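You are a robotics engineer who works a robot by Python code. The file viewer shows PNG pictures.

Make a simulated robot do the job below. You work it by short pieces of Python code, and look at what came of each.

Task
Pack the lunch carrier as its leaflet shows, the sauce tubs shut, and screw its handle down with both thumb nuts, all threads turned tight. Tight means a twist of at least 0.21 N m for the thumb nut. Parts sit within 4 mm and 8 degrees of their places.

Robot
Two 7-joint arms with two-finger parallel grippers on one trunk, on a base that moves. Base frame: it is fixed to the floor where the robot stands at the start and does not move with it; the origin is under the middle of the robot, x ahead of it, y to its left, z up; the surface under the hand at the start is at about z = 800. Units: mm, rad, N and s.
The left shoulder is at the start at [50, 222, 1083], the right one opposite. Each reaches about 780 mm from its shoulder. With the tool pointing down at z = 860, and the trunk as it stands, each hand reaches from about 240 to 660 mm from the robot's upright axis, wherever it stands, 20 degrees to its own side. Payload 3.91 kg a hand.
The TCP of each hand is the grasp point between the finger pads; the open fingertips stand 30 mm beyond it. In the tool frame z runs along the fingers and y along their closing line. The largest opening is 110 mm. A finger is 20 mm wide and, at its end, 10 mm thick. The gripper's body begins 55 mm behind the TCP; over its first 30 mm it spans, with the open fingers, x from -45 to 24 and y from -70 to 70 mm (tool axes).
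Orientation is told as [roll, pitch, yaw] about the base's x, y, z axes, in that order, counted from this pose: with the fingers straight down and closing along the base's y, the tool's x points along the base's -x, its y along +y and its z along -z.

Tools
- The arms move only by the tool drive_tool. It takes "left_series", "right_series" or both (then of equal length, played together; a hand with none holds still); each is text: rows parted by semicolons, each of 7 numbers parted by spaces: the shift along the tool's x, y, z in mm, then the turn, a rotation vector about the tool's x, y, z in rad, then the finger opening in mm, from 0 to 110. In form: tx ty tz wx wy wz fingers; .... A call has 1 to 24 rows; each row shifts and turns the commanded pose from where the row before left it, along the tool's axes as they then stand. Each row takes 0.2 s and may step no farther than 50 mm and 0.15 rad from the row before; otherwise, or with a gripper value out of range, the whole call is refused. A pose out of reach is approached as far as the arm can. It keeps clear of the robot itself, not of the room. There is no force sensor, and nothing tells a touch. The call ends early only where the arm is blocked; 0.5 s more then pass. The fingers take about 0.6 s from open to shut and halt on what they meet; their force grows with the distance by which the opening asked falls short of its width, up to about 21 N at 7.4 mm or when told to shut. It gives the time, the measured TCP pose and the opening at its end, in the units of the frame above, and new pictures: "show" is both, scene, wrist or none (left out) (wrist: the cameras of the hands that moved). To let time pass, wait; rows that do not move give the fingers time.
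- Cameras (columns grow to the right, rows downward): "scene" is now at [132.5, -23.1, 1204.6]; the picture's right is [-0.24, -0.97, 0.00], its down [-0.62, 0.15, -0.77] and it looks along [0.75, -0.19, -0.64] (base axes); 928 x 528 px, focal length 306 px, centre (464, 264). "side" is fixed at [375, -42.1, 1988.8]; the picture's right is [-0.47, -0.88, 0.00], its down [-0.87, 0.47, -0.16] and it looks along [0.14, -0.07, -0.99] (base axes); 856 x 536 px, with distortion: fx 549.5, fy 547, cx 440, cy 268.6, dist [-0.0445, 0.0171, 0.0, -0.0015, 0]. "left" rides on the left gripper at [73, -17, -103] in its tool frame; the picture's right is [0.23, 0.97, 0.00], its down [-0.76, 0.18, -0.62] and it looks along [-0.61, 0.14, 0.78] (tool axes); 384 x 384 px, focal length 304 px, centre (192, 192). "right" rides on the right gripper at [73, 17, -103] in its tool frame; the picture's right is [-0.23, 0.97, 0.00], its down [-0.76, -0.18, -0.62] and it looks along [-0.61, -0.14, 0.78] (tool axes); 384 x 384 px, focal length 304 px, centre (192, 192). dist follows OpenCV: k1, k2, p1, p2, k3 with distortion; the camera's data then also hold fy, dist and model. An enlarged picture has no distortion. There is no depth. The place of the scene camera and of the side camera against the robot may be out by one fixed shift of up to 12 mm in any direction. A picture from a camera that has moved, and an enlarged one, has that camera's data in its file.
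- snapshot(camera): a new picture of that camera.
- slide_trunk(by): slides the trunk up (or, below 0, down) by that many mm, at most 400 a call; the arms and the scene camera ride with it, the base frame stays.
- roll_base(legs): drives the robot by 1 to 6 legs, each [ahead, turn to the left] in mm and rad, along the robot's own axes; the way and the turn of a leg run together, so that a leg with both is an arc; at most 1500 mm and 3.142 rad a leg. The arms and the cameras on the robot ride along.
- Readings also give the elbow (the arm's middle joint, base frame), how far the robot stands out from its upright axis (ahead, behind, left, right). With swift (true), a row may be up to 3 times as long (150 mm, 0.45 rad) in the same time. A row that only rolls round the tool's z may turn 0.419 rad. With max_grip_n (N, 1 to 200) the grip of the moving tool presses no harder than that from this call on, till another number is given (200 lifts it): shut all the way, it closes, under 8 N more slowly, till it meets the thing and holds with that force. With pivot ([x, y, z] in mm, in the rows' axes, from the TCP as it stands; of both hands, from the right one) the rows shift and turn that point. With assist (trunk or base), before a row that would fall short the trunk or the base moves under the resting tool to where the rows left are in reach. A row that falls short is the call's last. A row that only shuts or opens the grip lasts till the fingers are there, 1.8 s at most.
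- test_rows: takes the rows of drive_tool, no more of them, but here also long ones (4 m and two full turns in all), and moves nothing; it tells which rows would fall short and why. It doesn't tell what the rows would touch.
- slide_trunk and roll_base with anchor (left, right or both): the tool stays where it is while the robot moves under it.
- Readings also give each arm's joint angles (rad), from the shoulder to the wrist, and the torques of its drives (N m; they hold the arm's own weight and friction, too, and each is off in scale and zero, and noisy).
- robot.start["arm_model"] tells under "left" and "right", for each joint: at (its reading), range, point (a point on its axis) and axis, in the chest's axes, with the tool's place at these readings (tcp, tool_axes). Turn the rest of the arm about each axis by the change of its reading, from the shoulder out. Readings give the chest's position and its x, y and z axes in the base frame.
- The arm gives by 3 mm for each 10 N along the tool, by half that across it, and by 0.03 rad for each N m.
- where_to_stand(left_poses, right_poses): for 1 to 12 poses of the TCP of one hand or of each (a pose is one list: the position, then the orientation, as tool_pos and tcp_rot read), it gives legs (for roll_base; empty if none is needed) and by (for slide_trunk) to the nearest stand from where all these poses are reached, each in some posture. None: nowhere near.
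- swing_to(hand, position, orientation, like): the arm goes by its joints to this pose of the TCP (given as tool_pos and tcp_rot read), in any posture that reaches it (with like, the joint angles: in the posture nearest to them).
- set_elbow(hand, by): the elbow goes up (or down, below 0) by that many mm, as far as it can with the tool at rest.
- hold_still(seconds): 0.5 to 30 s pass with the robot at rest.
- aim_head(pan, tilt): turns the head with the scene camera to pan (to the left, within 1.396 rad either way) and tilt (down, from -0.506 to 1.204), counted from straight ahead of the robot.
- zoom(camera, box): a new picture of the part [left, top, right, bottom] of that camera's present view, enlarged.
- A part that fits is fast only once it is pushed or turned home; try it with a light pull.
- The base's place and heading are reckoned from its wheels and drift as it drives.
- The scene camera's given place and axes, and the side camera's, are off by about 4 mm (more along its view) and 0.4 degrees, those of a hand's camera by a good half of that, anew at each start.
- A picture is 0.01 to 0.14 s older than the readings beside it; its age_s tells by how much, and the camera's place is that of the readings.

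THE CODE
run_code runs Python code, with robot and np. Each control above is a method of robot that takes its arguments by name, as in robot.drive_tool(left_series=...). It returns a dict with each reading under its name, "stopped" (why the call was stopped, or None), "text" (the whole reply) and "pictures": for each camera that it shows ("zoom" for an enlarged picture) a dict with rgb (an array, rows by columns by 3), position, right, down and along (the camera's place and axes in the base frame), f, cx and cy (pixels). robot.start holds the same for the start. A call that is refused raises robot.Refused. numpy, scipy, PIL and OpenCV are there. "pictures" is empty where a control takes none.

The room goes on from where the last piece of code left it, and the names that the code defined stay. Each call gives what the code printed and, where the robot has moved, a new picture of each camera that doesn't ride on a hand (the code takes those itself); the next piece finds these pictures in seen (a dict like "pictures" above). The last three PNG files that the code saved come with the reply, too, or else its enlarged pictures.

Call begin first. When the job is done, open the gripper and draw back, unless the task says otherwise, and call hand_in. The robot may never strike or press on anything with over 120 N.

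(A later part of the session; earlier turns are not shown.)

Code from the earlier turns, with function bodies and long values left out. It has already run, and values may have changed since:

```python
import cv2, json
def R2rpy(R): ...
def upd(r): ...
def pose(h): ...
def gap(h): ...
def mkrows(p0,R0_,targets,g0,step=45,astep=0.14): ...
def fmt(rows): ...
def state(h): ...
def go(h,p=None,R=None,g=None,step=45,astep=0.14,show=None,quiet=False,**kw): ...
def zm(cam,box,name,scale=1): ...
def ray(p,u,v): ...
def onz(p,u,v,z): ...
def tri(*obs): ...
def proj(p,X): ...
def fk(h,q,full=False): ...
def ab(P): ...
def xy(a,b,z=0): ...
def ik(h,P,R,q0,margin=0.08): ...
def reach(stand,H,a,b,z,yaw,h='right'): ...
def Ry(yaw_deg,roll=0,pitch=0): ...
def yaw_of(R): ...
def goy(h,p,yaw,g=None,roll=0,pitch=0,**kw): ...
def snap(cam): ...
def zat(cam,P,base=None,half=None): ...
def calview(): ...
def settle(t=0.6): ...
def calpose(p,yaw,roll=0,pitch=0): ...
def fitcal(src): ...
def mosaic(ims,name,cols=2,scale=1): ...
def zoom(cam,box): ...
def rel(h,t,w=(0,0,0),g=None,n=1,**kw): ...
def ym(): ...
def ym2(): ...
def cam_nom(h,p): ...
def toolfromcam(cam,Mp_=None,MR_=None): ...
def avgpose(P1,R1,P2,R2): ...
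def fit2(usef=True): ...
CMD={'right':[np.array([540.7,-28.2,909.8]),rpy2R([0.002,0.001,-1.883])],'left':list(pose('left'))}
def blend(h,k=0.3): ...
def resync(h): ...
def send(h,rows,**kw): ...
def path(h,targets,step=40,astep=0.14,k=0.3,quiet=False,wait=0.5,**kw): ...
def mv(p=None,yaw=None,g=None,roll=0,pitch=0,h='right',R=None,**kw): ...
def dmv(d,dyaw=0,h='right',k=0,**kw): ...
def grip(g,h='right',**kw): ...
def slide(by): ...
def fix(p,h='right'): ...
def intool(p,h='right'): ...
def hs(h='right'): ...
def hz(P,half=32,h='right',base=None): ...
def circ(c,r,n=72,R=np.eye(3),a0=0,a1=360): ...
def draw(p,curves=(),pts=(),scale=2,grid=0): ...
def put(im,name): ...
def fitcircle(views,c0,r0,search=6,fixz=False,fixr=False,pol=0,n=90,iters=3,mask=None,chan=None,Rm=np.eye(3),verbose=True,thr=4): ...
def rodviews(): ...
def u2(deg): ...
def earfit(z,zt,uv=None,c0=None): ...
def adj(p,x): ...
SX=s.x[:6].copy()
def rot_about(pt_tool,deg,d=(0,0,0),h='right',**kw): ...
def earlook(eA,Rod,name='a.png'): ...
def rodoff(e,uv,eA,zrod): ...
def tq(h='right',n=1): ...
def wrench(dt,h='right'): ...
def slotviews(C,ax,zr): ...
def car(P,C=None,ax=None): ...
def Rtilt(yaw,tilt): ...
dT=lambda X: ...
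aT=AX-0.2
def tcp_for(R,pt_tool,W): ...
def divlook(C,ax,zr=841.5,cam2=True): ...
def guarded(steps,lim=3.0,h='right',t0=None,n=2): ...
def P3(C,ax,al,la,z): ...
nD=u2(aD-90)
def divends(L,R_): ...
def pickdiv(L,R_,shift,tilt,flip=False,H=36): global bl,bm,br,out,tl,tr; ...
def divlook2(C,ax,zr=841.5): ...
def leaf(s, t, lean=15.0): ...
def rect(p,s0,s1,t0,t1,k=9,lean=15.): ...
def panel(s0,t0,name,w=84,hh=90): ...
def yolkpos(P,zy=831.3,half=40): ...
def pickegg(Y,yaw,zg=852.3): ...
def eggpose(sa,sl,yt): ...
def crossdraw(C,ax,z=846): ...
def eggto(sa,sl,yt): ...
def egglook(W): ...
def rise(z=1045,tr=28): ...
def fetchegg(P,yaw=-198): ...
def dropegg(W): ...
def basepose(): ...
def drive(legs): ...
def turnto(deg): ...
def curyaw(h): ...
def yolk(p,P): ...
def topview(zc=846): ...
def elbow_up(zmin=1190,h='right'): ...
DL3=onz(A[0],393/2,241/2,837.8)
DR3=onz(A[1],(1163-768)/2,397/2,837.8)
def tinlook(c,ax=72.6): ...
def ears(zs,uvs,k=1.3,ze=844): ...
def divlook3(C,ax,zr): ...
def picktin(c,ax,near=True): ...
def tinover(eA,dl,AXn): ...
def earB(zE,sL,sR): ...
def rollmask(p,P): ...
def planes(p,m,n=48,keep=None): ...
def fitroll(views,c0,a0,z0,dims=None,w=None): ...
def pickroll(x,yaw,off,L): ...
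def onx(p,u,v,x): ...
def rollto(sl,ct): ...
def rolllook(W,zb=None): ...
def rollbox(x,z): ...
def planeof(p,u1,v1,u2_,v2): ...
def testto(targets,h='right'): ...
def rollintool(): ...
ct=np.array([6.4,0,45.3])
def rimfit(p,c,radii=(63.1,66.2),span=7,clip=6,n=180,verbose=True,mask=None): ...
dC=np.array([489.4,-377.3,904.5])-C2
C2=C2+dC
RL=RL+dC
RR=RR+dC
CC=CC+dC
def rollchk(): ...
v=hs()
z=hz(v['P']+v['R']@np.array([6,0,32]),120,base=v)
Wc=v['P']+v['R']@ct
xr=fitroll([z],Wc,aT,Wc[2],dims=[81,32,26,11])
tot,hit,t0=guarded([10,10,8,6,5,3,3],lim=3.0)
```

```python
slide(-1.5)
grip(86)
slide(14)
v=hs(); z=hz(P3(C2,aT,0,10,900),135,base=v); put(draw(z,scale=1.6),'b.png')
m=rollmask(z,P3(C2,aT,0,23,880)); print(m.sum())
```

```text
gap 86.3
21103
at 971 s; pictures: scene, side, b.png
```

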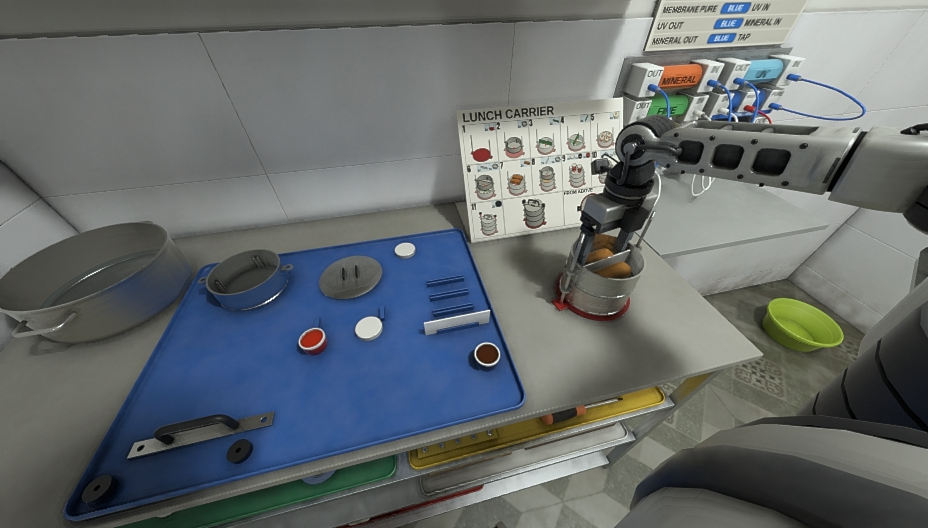

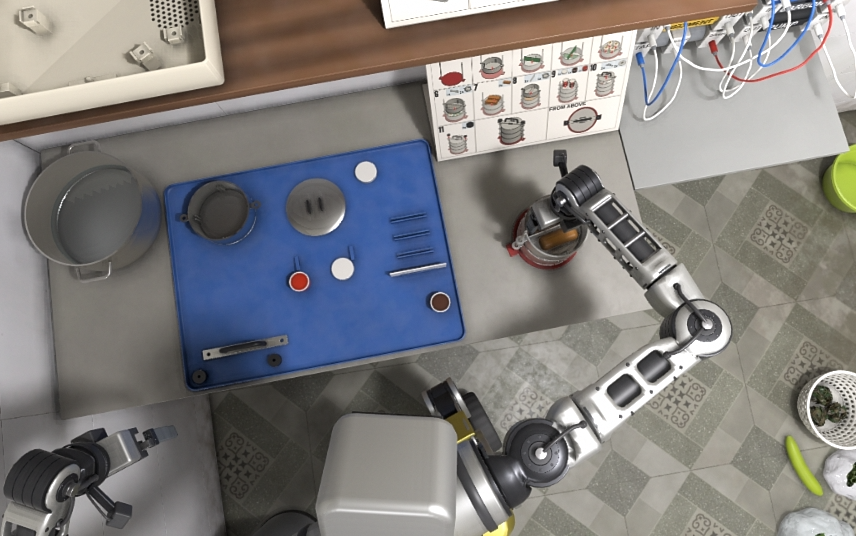

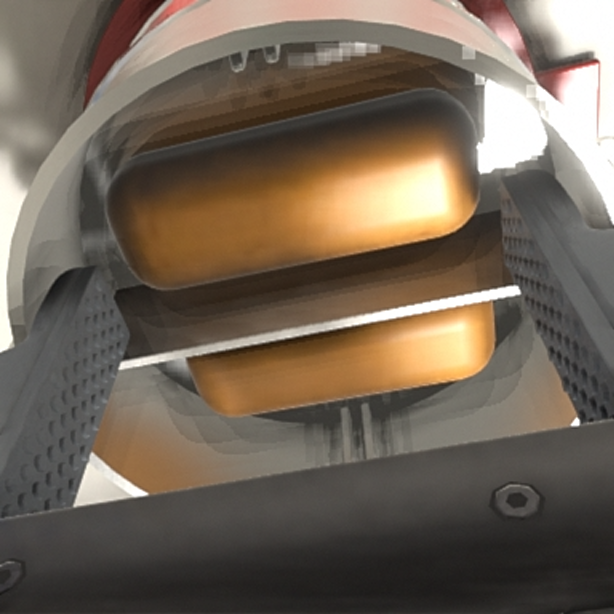

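```python
rise(1010,36)
mv(P3(C2,aT,5,-8,1010),aT-270,step=15)
v=hs(); z=hz(P3(C2,aT,0,0,890),110,base=v); xa=rimfit(z,C2,span=3)
bx=[]
for s in (1,-1):
    xr=fitroll([z],P3(C2,aT,0,23*s,0),aT,858,dims=[81,31.5,26,11]); print(car([xr[0],xr[1],858],xa,aT),xr[2]-aT); bx.append(rollbox(xr,871))
put(draw(z,[circ(xa,66.2),circ(xa,63)]+bx,scale=2.2),'a.png')
```

```text
right pos [482.8, -371.2, 1009.8] rot [0.0, 0.005, 3.018] gap 86.5 t=975.2
rim [490.2, -378.8, 904.5] score 174.8
roll [511.37, -380.63, 82.75, 81.01, 31.5, 26.0, 10.99] res 1.12
[  0.7  21.2 858. ] -0.41014219482711667
roll [467.84, -377.49, 81.63, 81.0, 31.5, 26.0, 11.0] res 0.42
[ -1.4 -22.4 858. ] -1.5235450524632057
at 975 s; pictures: scene, side, a.png
```

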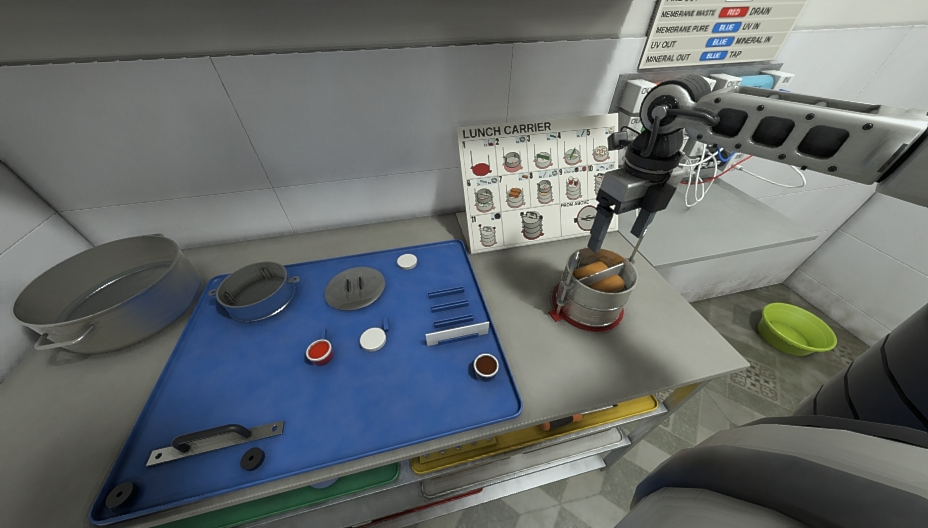

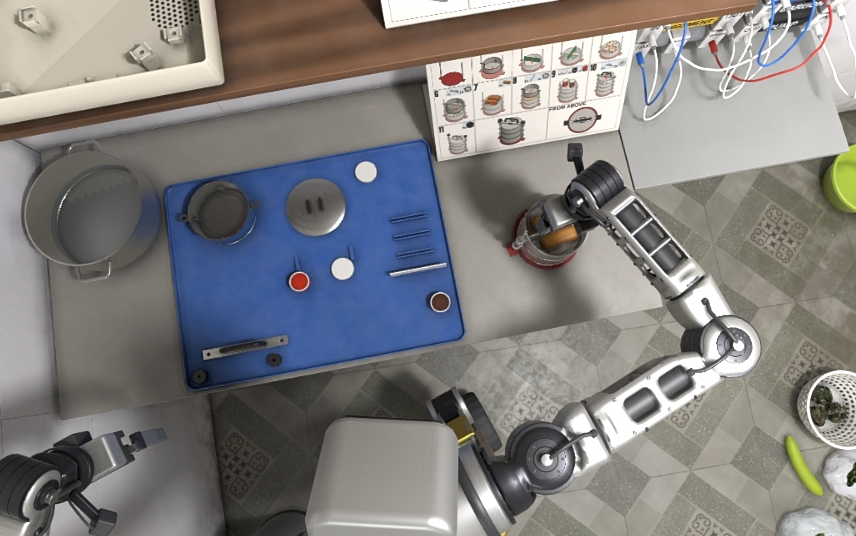

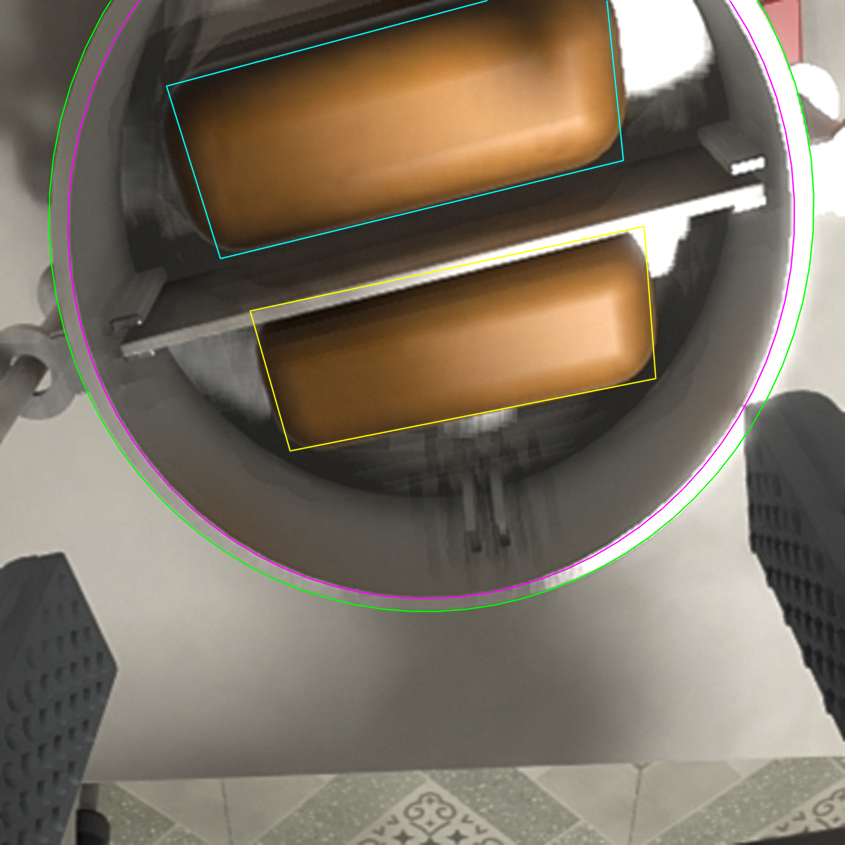

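```python
mv(P3(C2,aT,3,24,1010),aT-270,step=15)
v=hs(); z=hz(P3(C2,aT,0,0,890),110,base=v); xa=rimfit(z,C2,span=3)
xr=fitroll([z],P3(C2,aT,0,23,0),aT,858,dims=[83,32,26,11]); print(car([xr[0],xr[1],858],xa,aT),xr[2]-aT)
sz=adj(zat('scene',P3(C2,aT,0,0,900),half=70),SX); xb=rimfit(sz,C2,span=3)
mosaic([draw(z,[circ(xa,66.2),circ(xa,63),rollbox(xr,871)],scale=1.6),draw(sz,[circ(xb,66.2)],scale=1.16)[:,230:844]],'a.png')
print(DL3,DR3,nD)
```

```text
right pos [513.8, -376.4, 1009.5] rot [0.0, 0.005, 3.018] gap 86.5 t=976.6
rim [490.6, -377.7, 904.5] score 248.1
roll [510.7, -379.14, 83.5, 83.0, 31.99, 26.0, 11.01] res 0.47
[  1.   20.1 858. ] 0.3422130069576781
rim [489.7, -379.2, 904.5] score 246.9
[610.9 -47.4 837.8] [ 575.1 -162.8  837.8] [ 1.  -0.3  0. ]
at 977 s; pictures: scene, side, a.png
```

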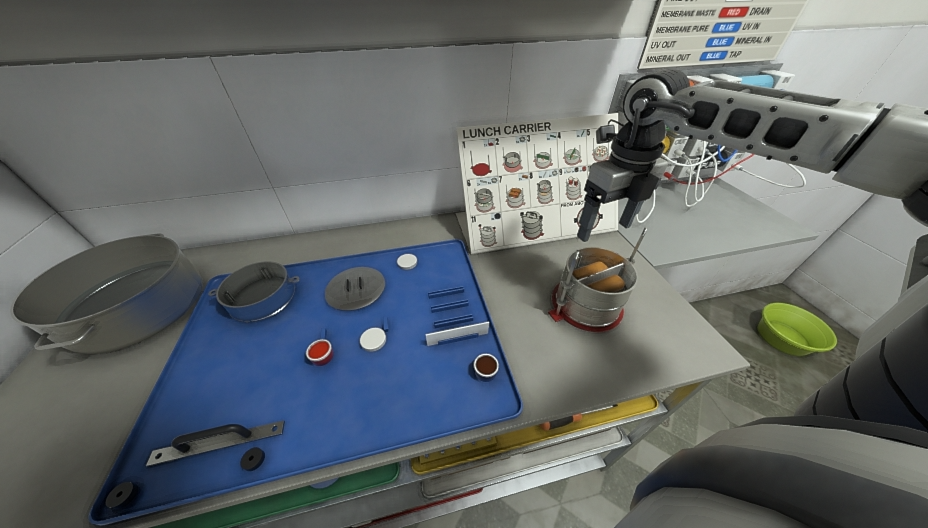

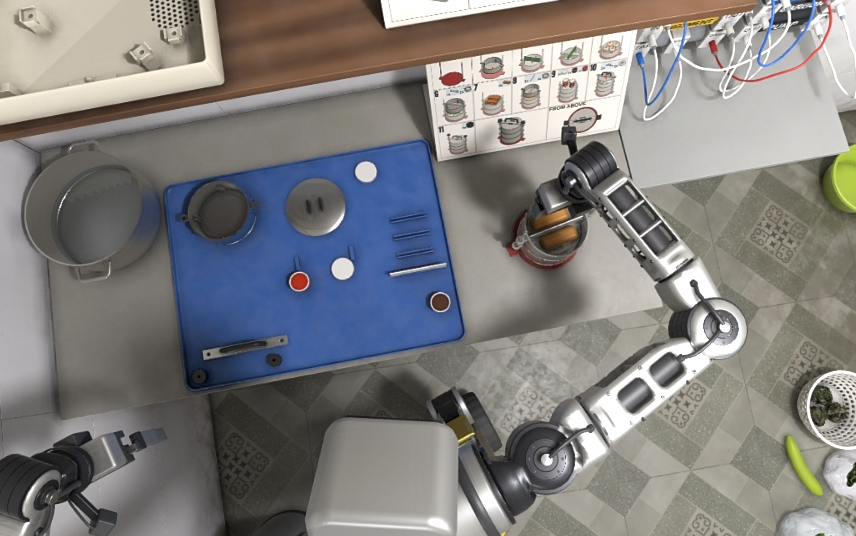

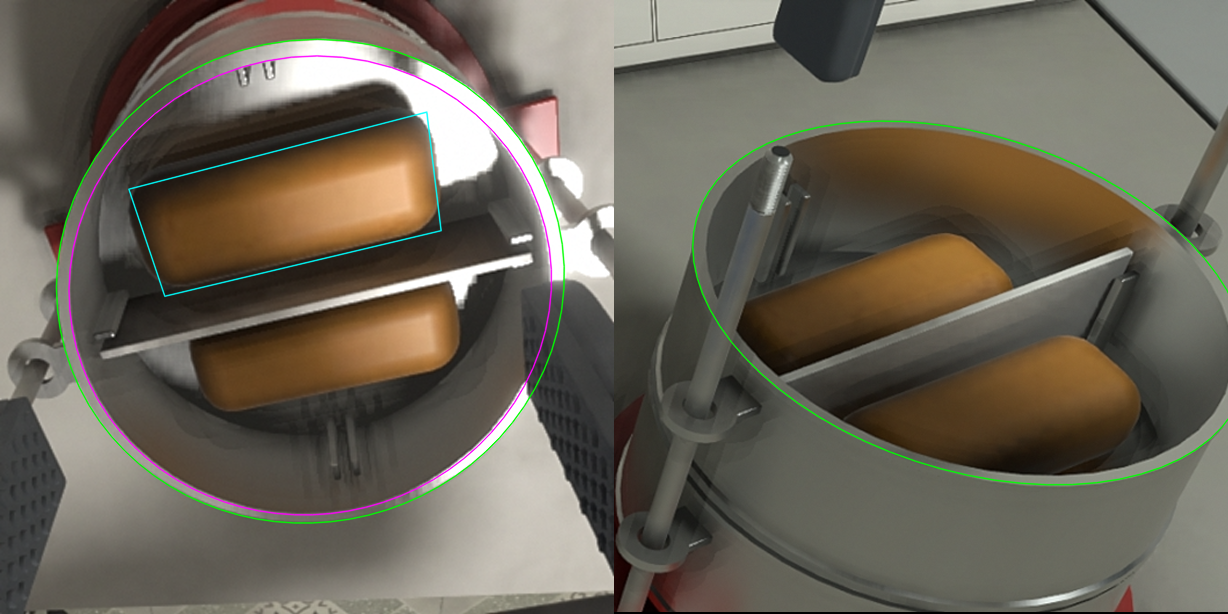

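```python
def rollsil(p,c,a,z0,dims=(83,32,26,11)):
    L,W_,H,r=dims; t=np.random.RandomState(0).randn(1500,3); t/=np.linalg.norm(t,axis=1)[:,None]
    Q=np.sign(t)*(np.array([L,W_,H])/2-r)+r*t
    X=np.array([c[0],c[1],z0+H/2])+Q[:,:1]*u2(a)+Q[:,1:2]*u2(a+90)+Q[:,2:]*[0,0,1]
    idx=cv2.convexHull(proj(p,X).astype(np.float32),returnPoints=False)[:,0]; return X[np.r_[idx,idx[0]]]
im1=draw(z,[rollsil(z,P3(xa,aT,0.5,23,0),aT,858),rollsil(z,P3(xa,aT,-1,-23,0),aT,858,(81,32,26,11))],scale=2)
# view with the camera over the divider line
yaw=aT-180; R_=Ry(yaw)
p=CMD['right'][0]; mv([p[0],p[1],1030],step=15,quiet=True)
T=P3(C2,aT,22,-17,1030); mv(T,yaw,step=15,astep=0.12)
v=hs(); print('cam',car(v['position'],C2,aT)); z3=hz(P3(C2,aT,0,0,890),105,base=v); xc=rimfit(z3,C2,span=3)
im2=draw(z3,[rollsil(z3,P3(xc,aT,0.5,23,0),aT,858),rollsil(z3,P3(xc,aT,-1,-23,0),aT,858,(81,32,26,11)),circ(xc,66.2)],scale=2)
mosaic([im1,im2],'a.png')
```

```text
right pos [474.0, -354.3, 1031.1] rot [-0.002, 0.0, -1.691] gap 86.5 t=981.6
cam [  94.5   -1.  1135.6]
rim [491.3, -379.0, 904.5] score 262.0
at 982 s; pictures: scene, side, a.png
```

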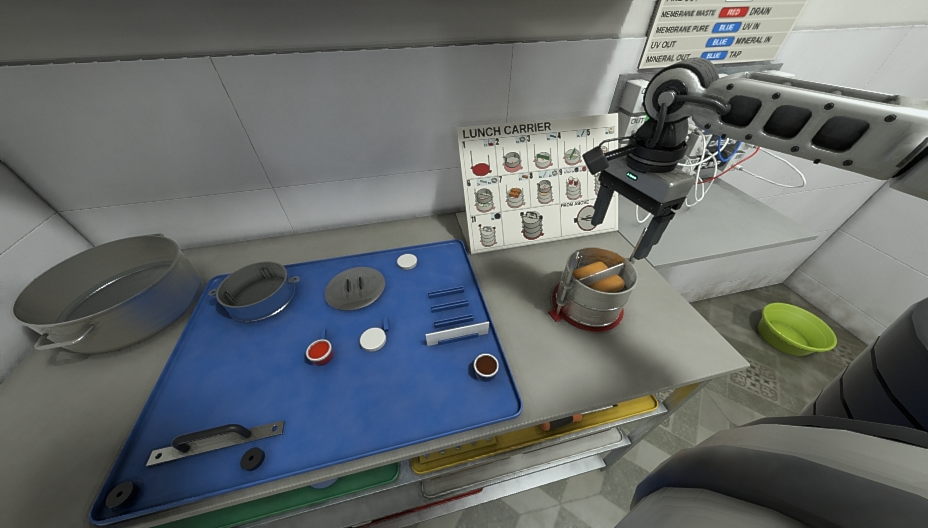

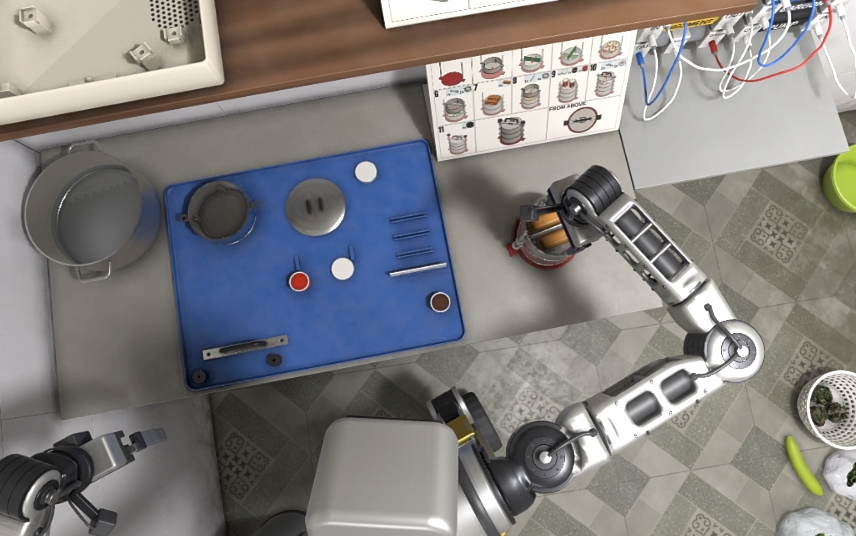

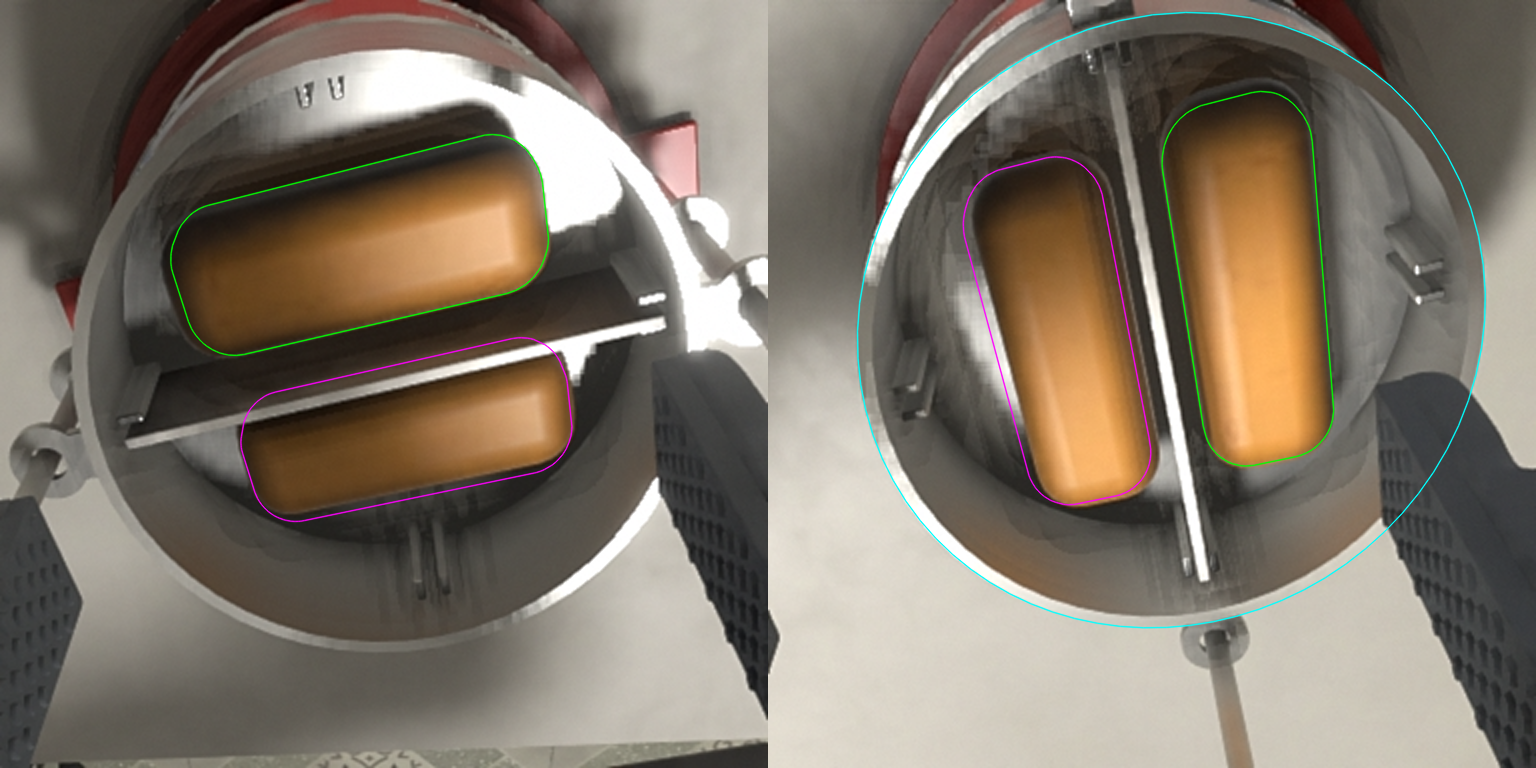

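```python
C2n=np.array([490.5,-378.4,904.5]); dC=C2n-C2; C2=C2n; RL=RL+dC*[1,1,0]; RR=RR+dC*[1,1,0]; CC=CC+dC*[1,1,0]
yaw=aT-270
mv(P3(C2,aT,-0.8,-14,1030),yaw,step=15,astep=0.12,quiet=True)
mv(P3(C2,aT,-0.8,-14,950),yaw,step=12)
def chk1():
    v=hs(); z=hz(P3(C2,aT,0,-5,895),135,base=v); xa=rimfit(z,C2,span=3)
    print('tcp',car(v['P'],xa,aT),'by C2',car(v['P'],C2,aT),'yaw',yaw_of(v['R'])-(aT+90),'gap',gap('right'))
    sz=adj(zat('scene',P3(C2,aT,0,0,915),half=80),SX)
    mosaic([draw(z,[circ(xa,66.2),rollsil(z,P3(xa,aT,0,-23,0),aT,858,(82,32,26,11))],scale=1.6),draw(sz,scale=1.16)[:,230:844]],'a.png'); return car(v['P'],xa,aT)
e=chk1()
```

```text
right pos [476.0, -377.8, 950.6] rot [-0.001, -0.005, 3.017] gap 86.5 t=987.5
rim [490.4, -377.8, 904.5] score 158.7
tcp [ -1.7 -14.  950.2] by C2 [ -1.1 -14.2 950.2] yaw -0.3023994029898631 gap 86.5
at 988 s; pictures: scene, side, a.png
```

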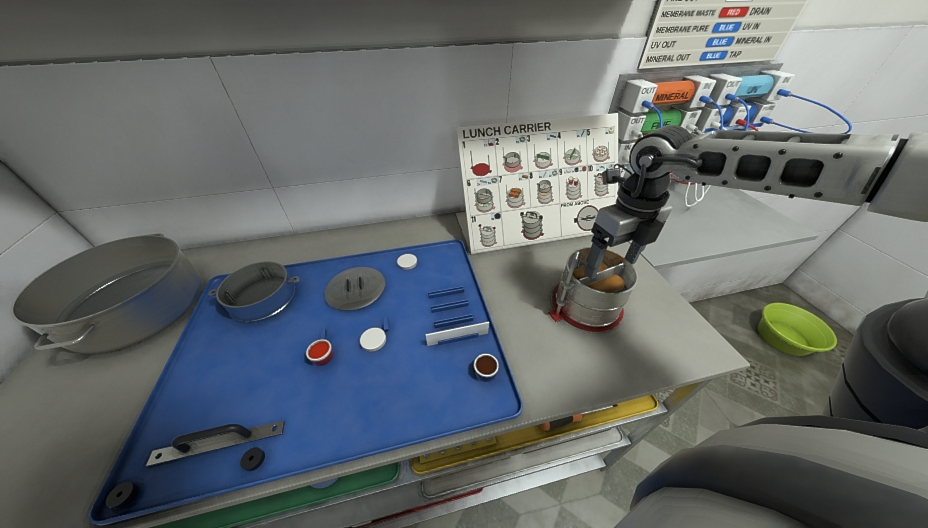

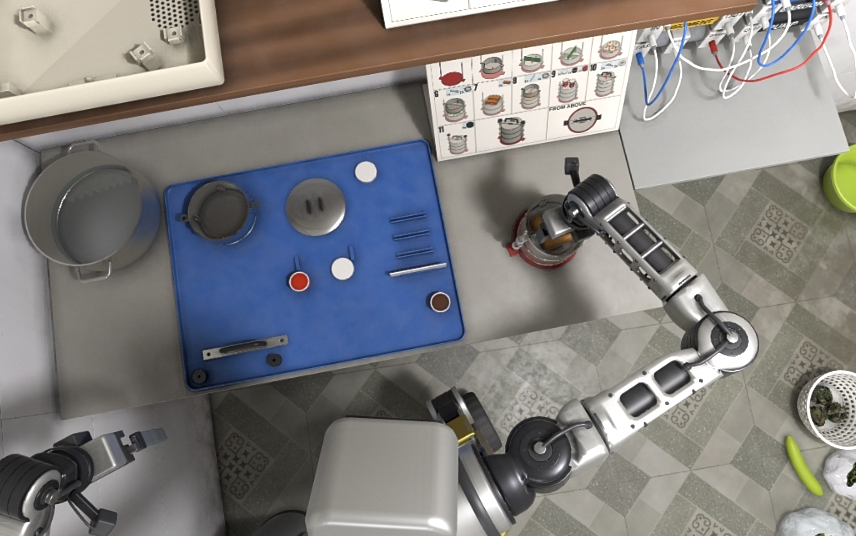

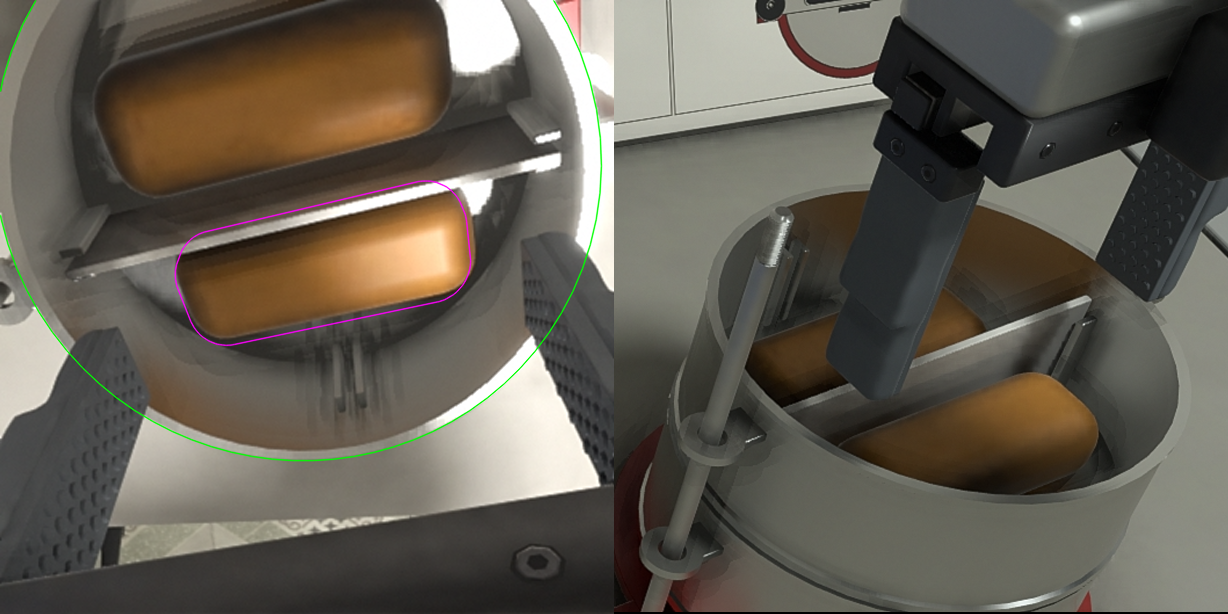

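```python
tot,hit,t0=guarded([14,10,8,5,4,3.5],lim=3.0)
print(tot,hit)
e=chk1()
```

```text
down 14.0 z 935.7 F [-0.5  0.3  0.4]
  down 24.0 z 926.4 F [-1.1  0.1  1.1]
  down 32.0 z 919.4 F [-0.3  0.   0.2]
  down 37.0 z 913.9 F [-0.2  0.2  0. ]
  down 41.0 z 909.5 F [-0.4  0.5  0. ]
  down 44.5 z 906.4 F [-0.2  0.1  2.6]
44.5 False
rim [492.0, -377.5, 904.5] score 37.8
tcp [ -2.1 -15.3 906. ] by C2 [ -1.  -13.9 906. ] yaw -0.31255232375050923 gap 86.5
at 1000 s; pictures: scene, side, a.png
```

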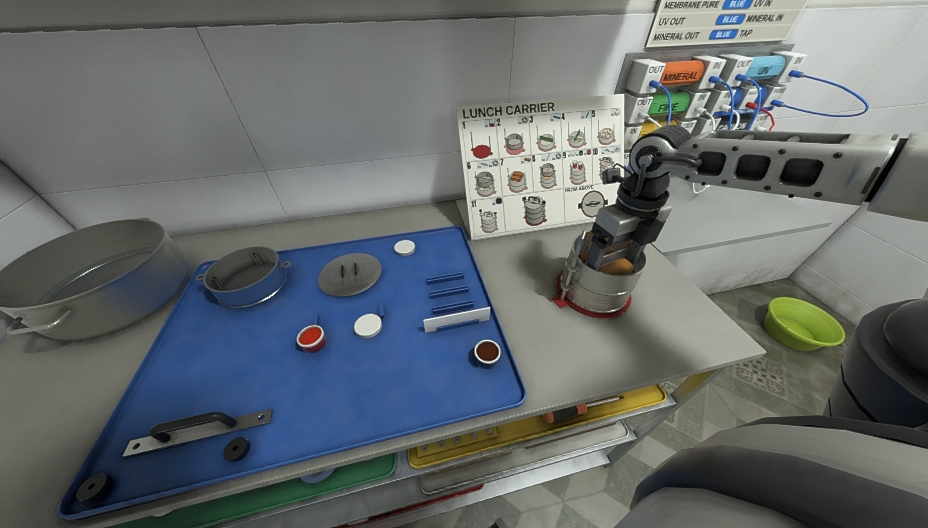

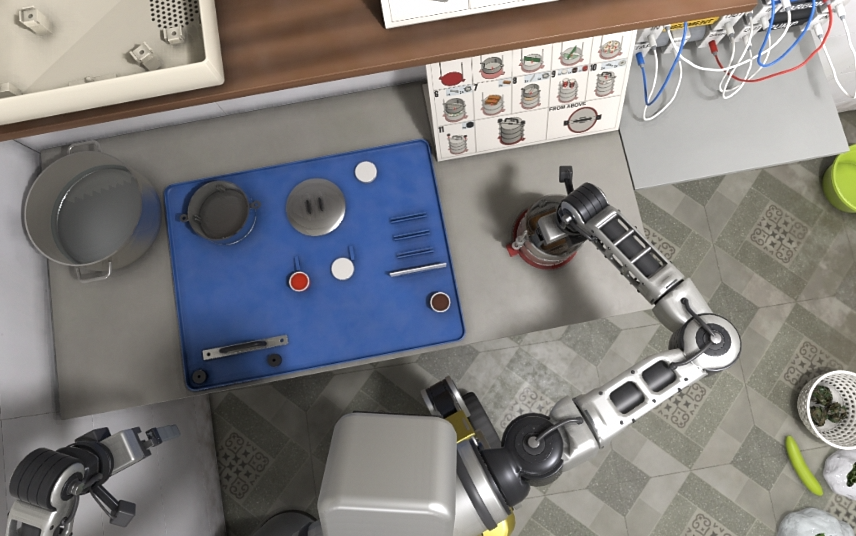

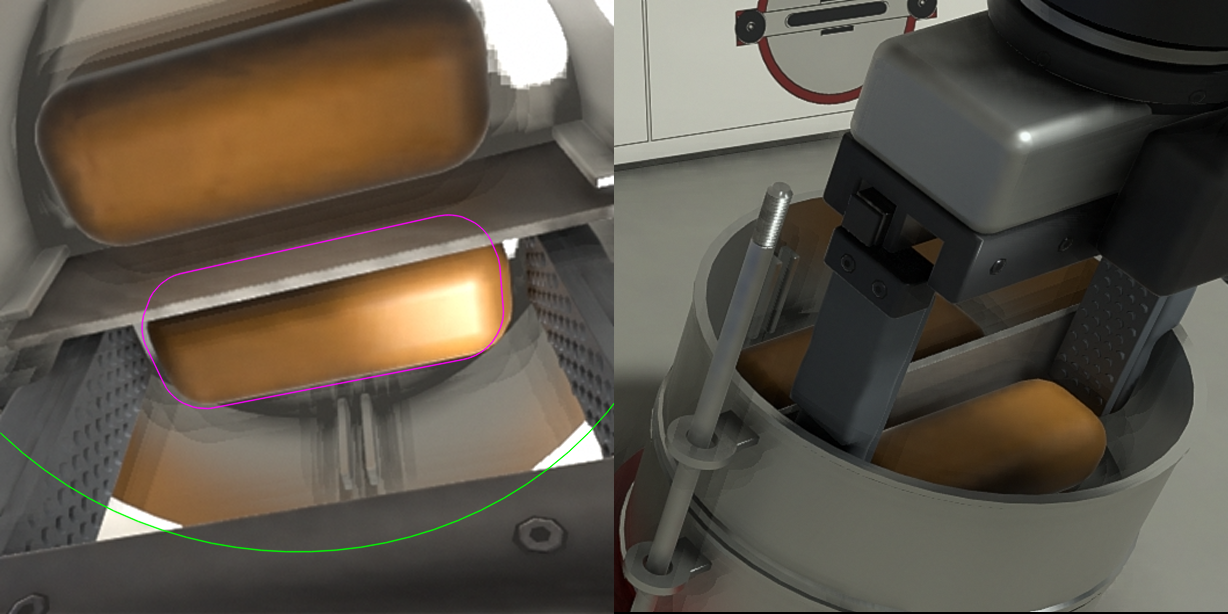

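```python
grip(79.8,max_grip_n=3)
va=hs(); za=hz(P3(C2,aT,0,-5,895),135,base=va)
dmv(-1.7*u2(aT-90)+0.7*u2(aT)+[0,0,0.5],step=5)
vb=hs(); zb=zoom('right',[57,57,327,327]); 
print([car(np.array(settle(0.5)['right_tool_pos']),C2,aT) for i in range(3)])
zb=hz(P3(C2,aT,0,-5,895),135)
def ov(z): return draw(z,[np.array([P3(C2,aT,a,0,894) for a in (-60,60)]),rollsil(z,P3(C2,aT,0,-23,0),aT,858,(81,32,26,11))],scale=1.8)
mosaic([ov(za),ov(zb)],'a.png')
```

```text
gap 79.3
right pos [472.5, -377.5, 906.4] rot [0.004, -0.002, 3.018] gap 79.9 t=1001.9
[array([ -1.2, -17.9, 906.4]), array([ -1.2, -17.9, 906.4]), array([ -1.2, -17.9, 906.4])]
at 1003 s; pictures: scene, side, a.png
```

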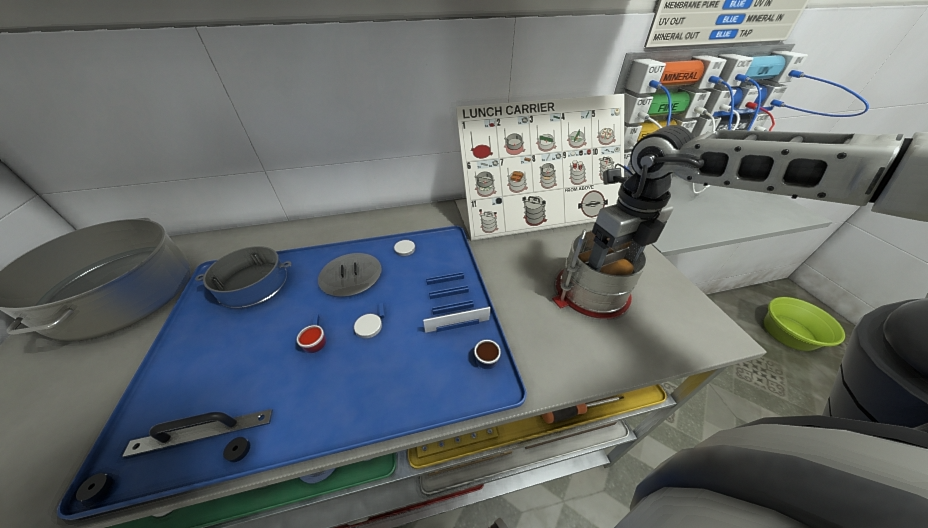

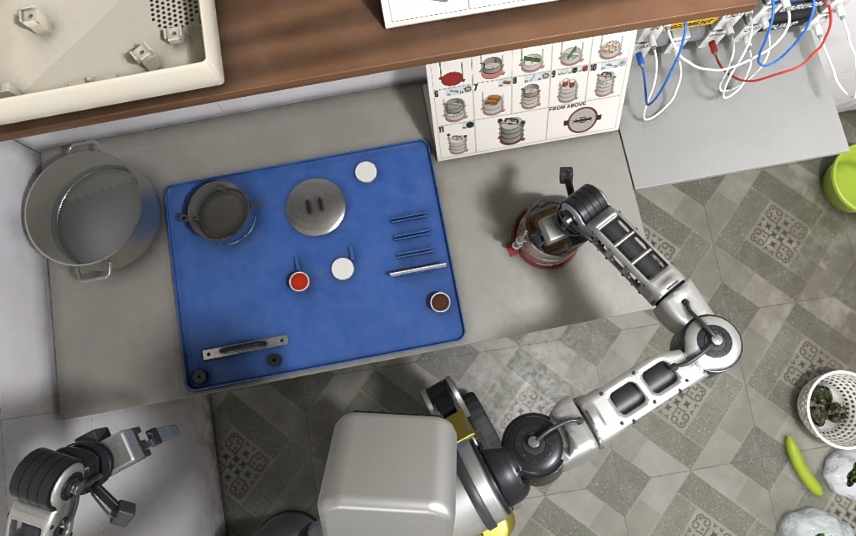

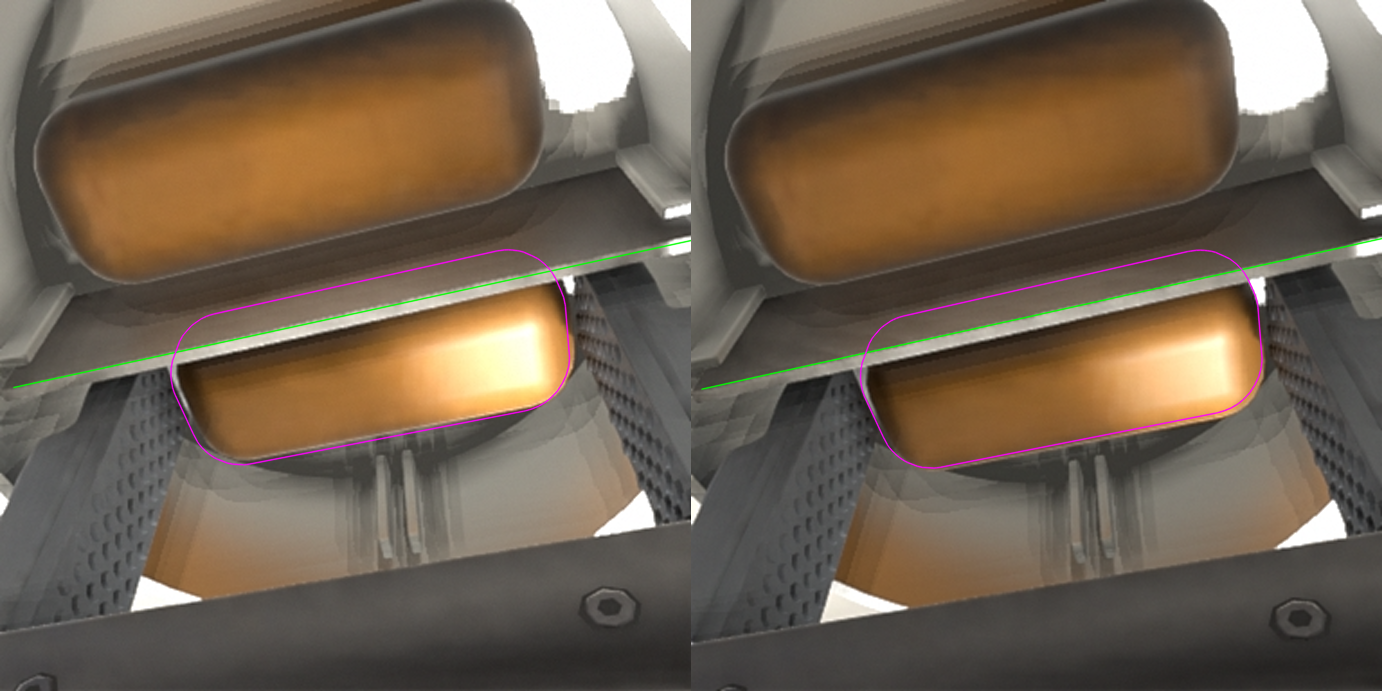

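```python
grip(84.2)
slide(12)
rise(1030,34)
yaw=aT-180
T=P3(C2,aT,25,-17,1030); mv(T,yaw,step=15,astep=0.12)
v=hs(); z3=hz(P3(C2,aT,0,0,890),105,base=v); xc=rimfit(z3,C2,span=3)
put(draw(z3,[rollsil(z3,P3(xc,aT,0,23,0),aT,858),rollsil(z3,P3(xc,aT,0,-23,0),aT,858,(81,32,26,11)),circ(xc,66.2)],scale=2.4),'a.png')
```

```text
gap 83.9
right pos [477.2, -352.5, 1032.4] rot [0.001, 0.004, -1.689] gap 83.9 t=1012.5
rim [490.7, -377.5, 904.5] score 263.1
at 1012 s; pictures: scene, side, a.png
```

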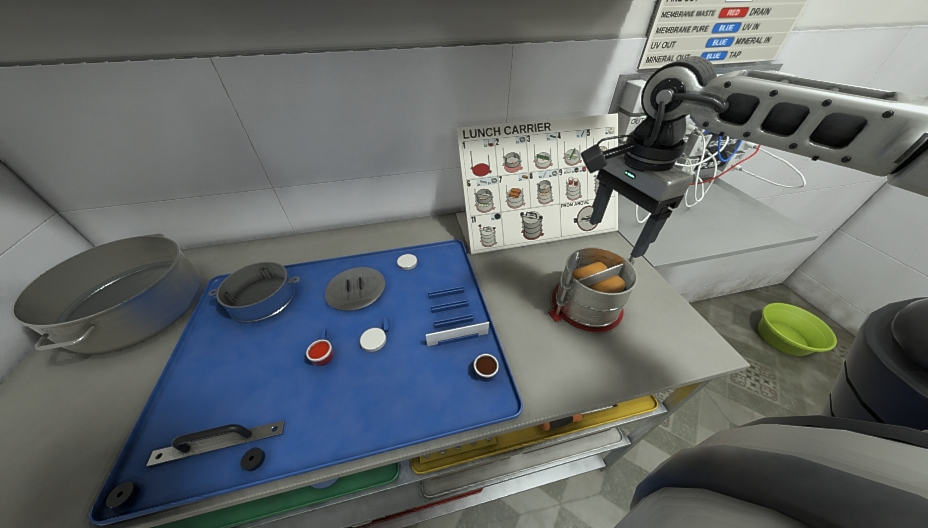

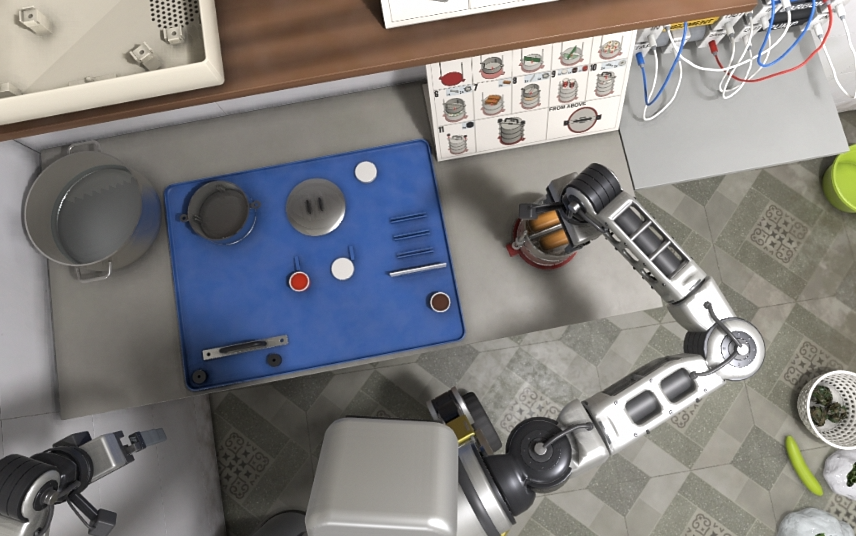

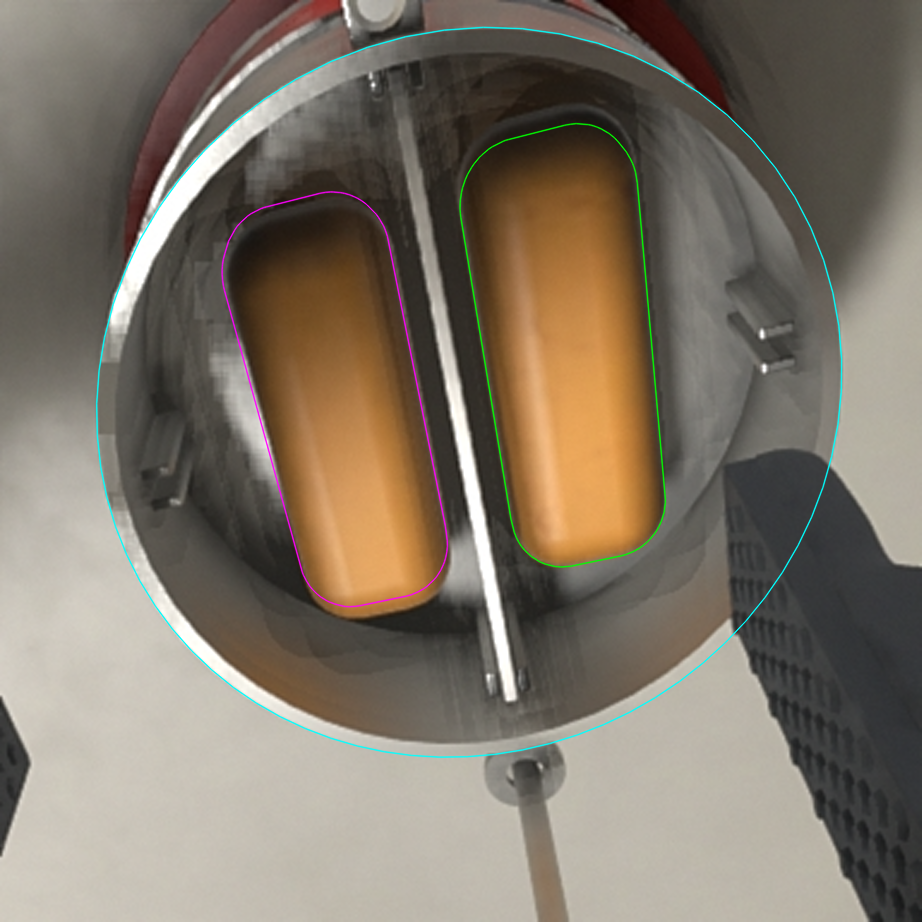

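```python
C2=np.array([490.7,-377.9,904.5])
yaw=aT-270
mv(P3(C2,aT,-1.5,-14,1030),yaw,g=87,step=15,astep=0.12,quiet=True)
mv(P3(C2,aT,-1.5,-14,950),yaw,step=12)
e=chk1()
```

```text
right pos [474.7, -377.5, 950.6] rot [-0.001, 0.003, 3.021] gap 86.9 t=1018.3
rim [490.7, -377.1, 904.5] score 146.8
tcp [ -2.1 -15.2 949.9] by C2 [ -1.3 -15.3 949.9] yaw -0.06422312580949097 gap 86.9
at 1018 s; pictures: scene, side, a.png
```

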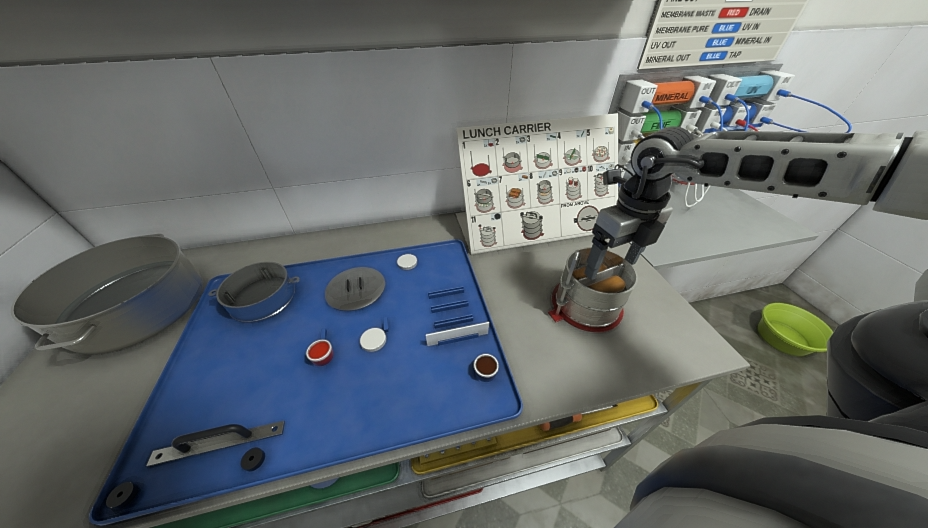

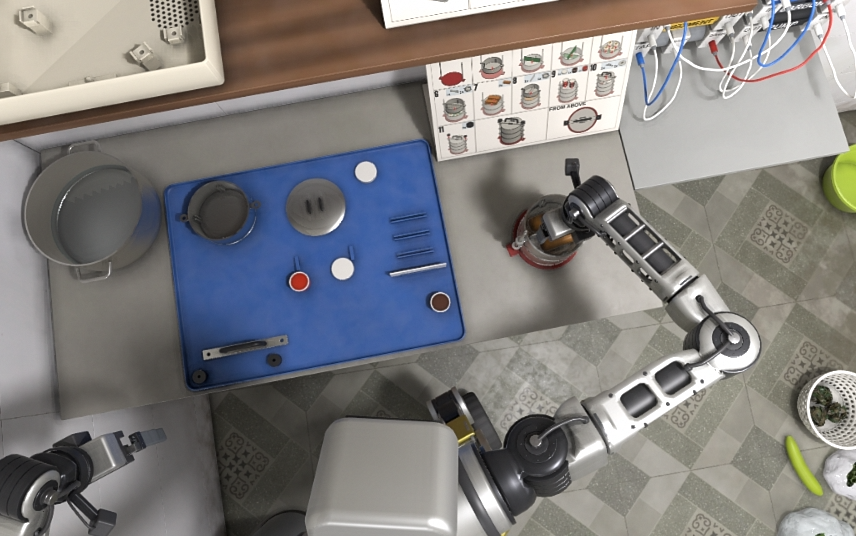

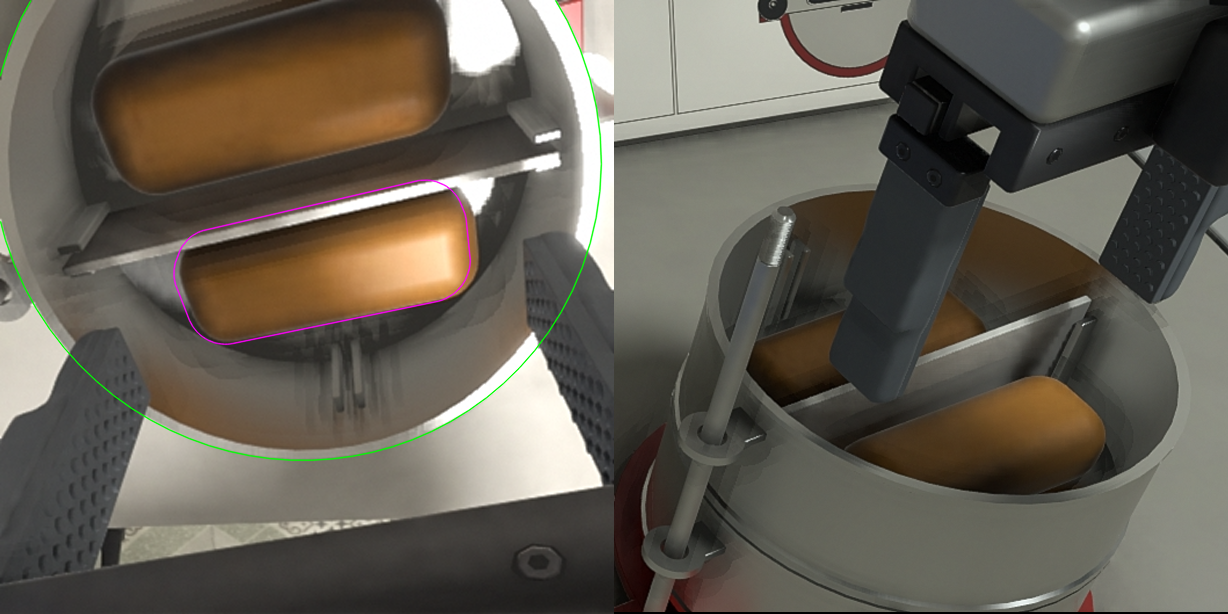

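```python
dmv(0.8*u2(aT)+0.8*u2(aT-90)+[0,0,-4],step=5)
e=chk1()
if abs(e[0]+1.0)<1.0 and abs(e[1]+14)<1.2:
    z0=pose('right')[0][2]
    tot,hit,t0=guarded([z0-936,10,8,5,3,2.5],lim=3.0)
    if not hit:
        grip(80.2,max_grip_n=3)
        za=hz(P3(C2,aT,0,-5,895),135)
        dmv(1.4*u2(aT)+[0,0,0.4],step=5)
        zb=hz(P3(C2,aT,0,-5,895),135); print(car(za['P'],C2,aT),car(zb['P'],C2,aT))
        mosaic([ov(za),ov(zb)],'b.png')
```

```text
right pos [475.9, -376.9, 946.8] rot [-0.001, 0.003, 3.021] gap 86.9 t=1019.4
rim [489.9, -377.4, 904.5] score 164.2
tcp [ -1.2 -13.4 946.4] by C2 [ -0.8 -14.2 946.4] yaw -0.06980813761020954 gap 86.9
  down 10.8 z 935.2 F [-0.4 -0.7  0.3]
  down 20.8 z 925.5 F [-0.1 -0.8  0.2]
  down 28.8 z 917.2 F [-0.9 -0.5  1.1]
  down 33.8 z 912.8 F [-0.4 -0.6  0.4]
  down 36.8 z 908.7 F [ 0.1 -0.2 -0.4]
  down 39.3 z 907.2 F [ 0.  -0.4  0.1]
gap 94.1
right pos [477.0, -375.4, 906.2] rot [0.001, 0.0, 3.021] gap 83.1 t=1034.7
[ -0.7 -13.5 906.9] [  1.2 -14.1 907.3]
at 1035 s; pictures: scene, side, a.png, b.png
```

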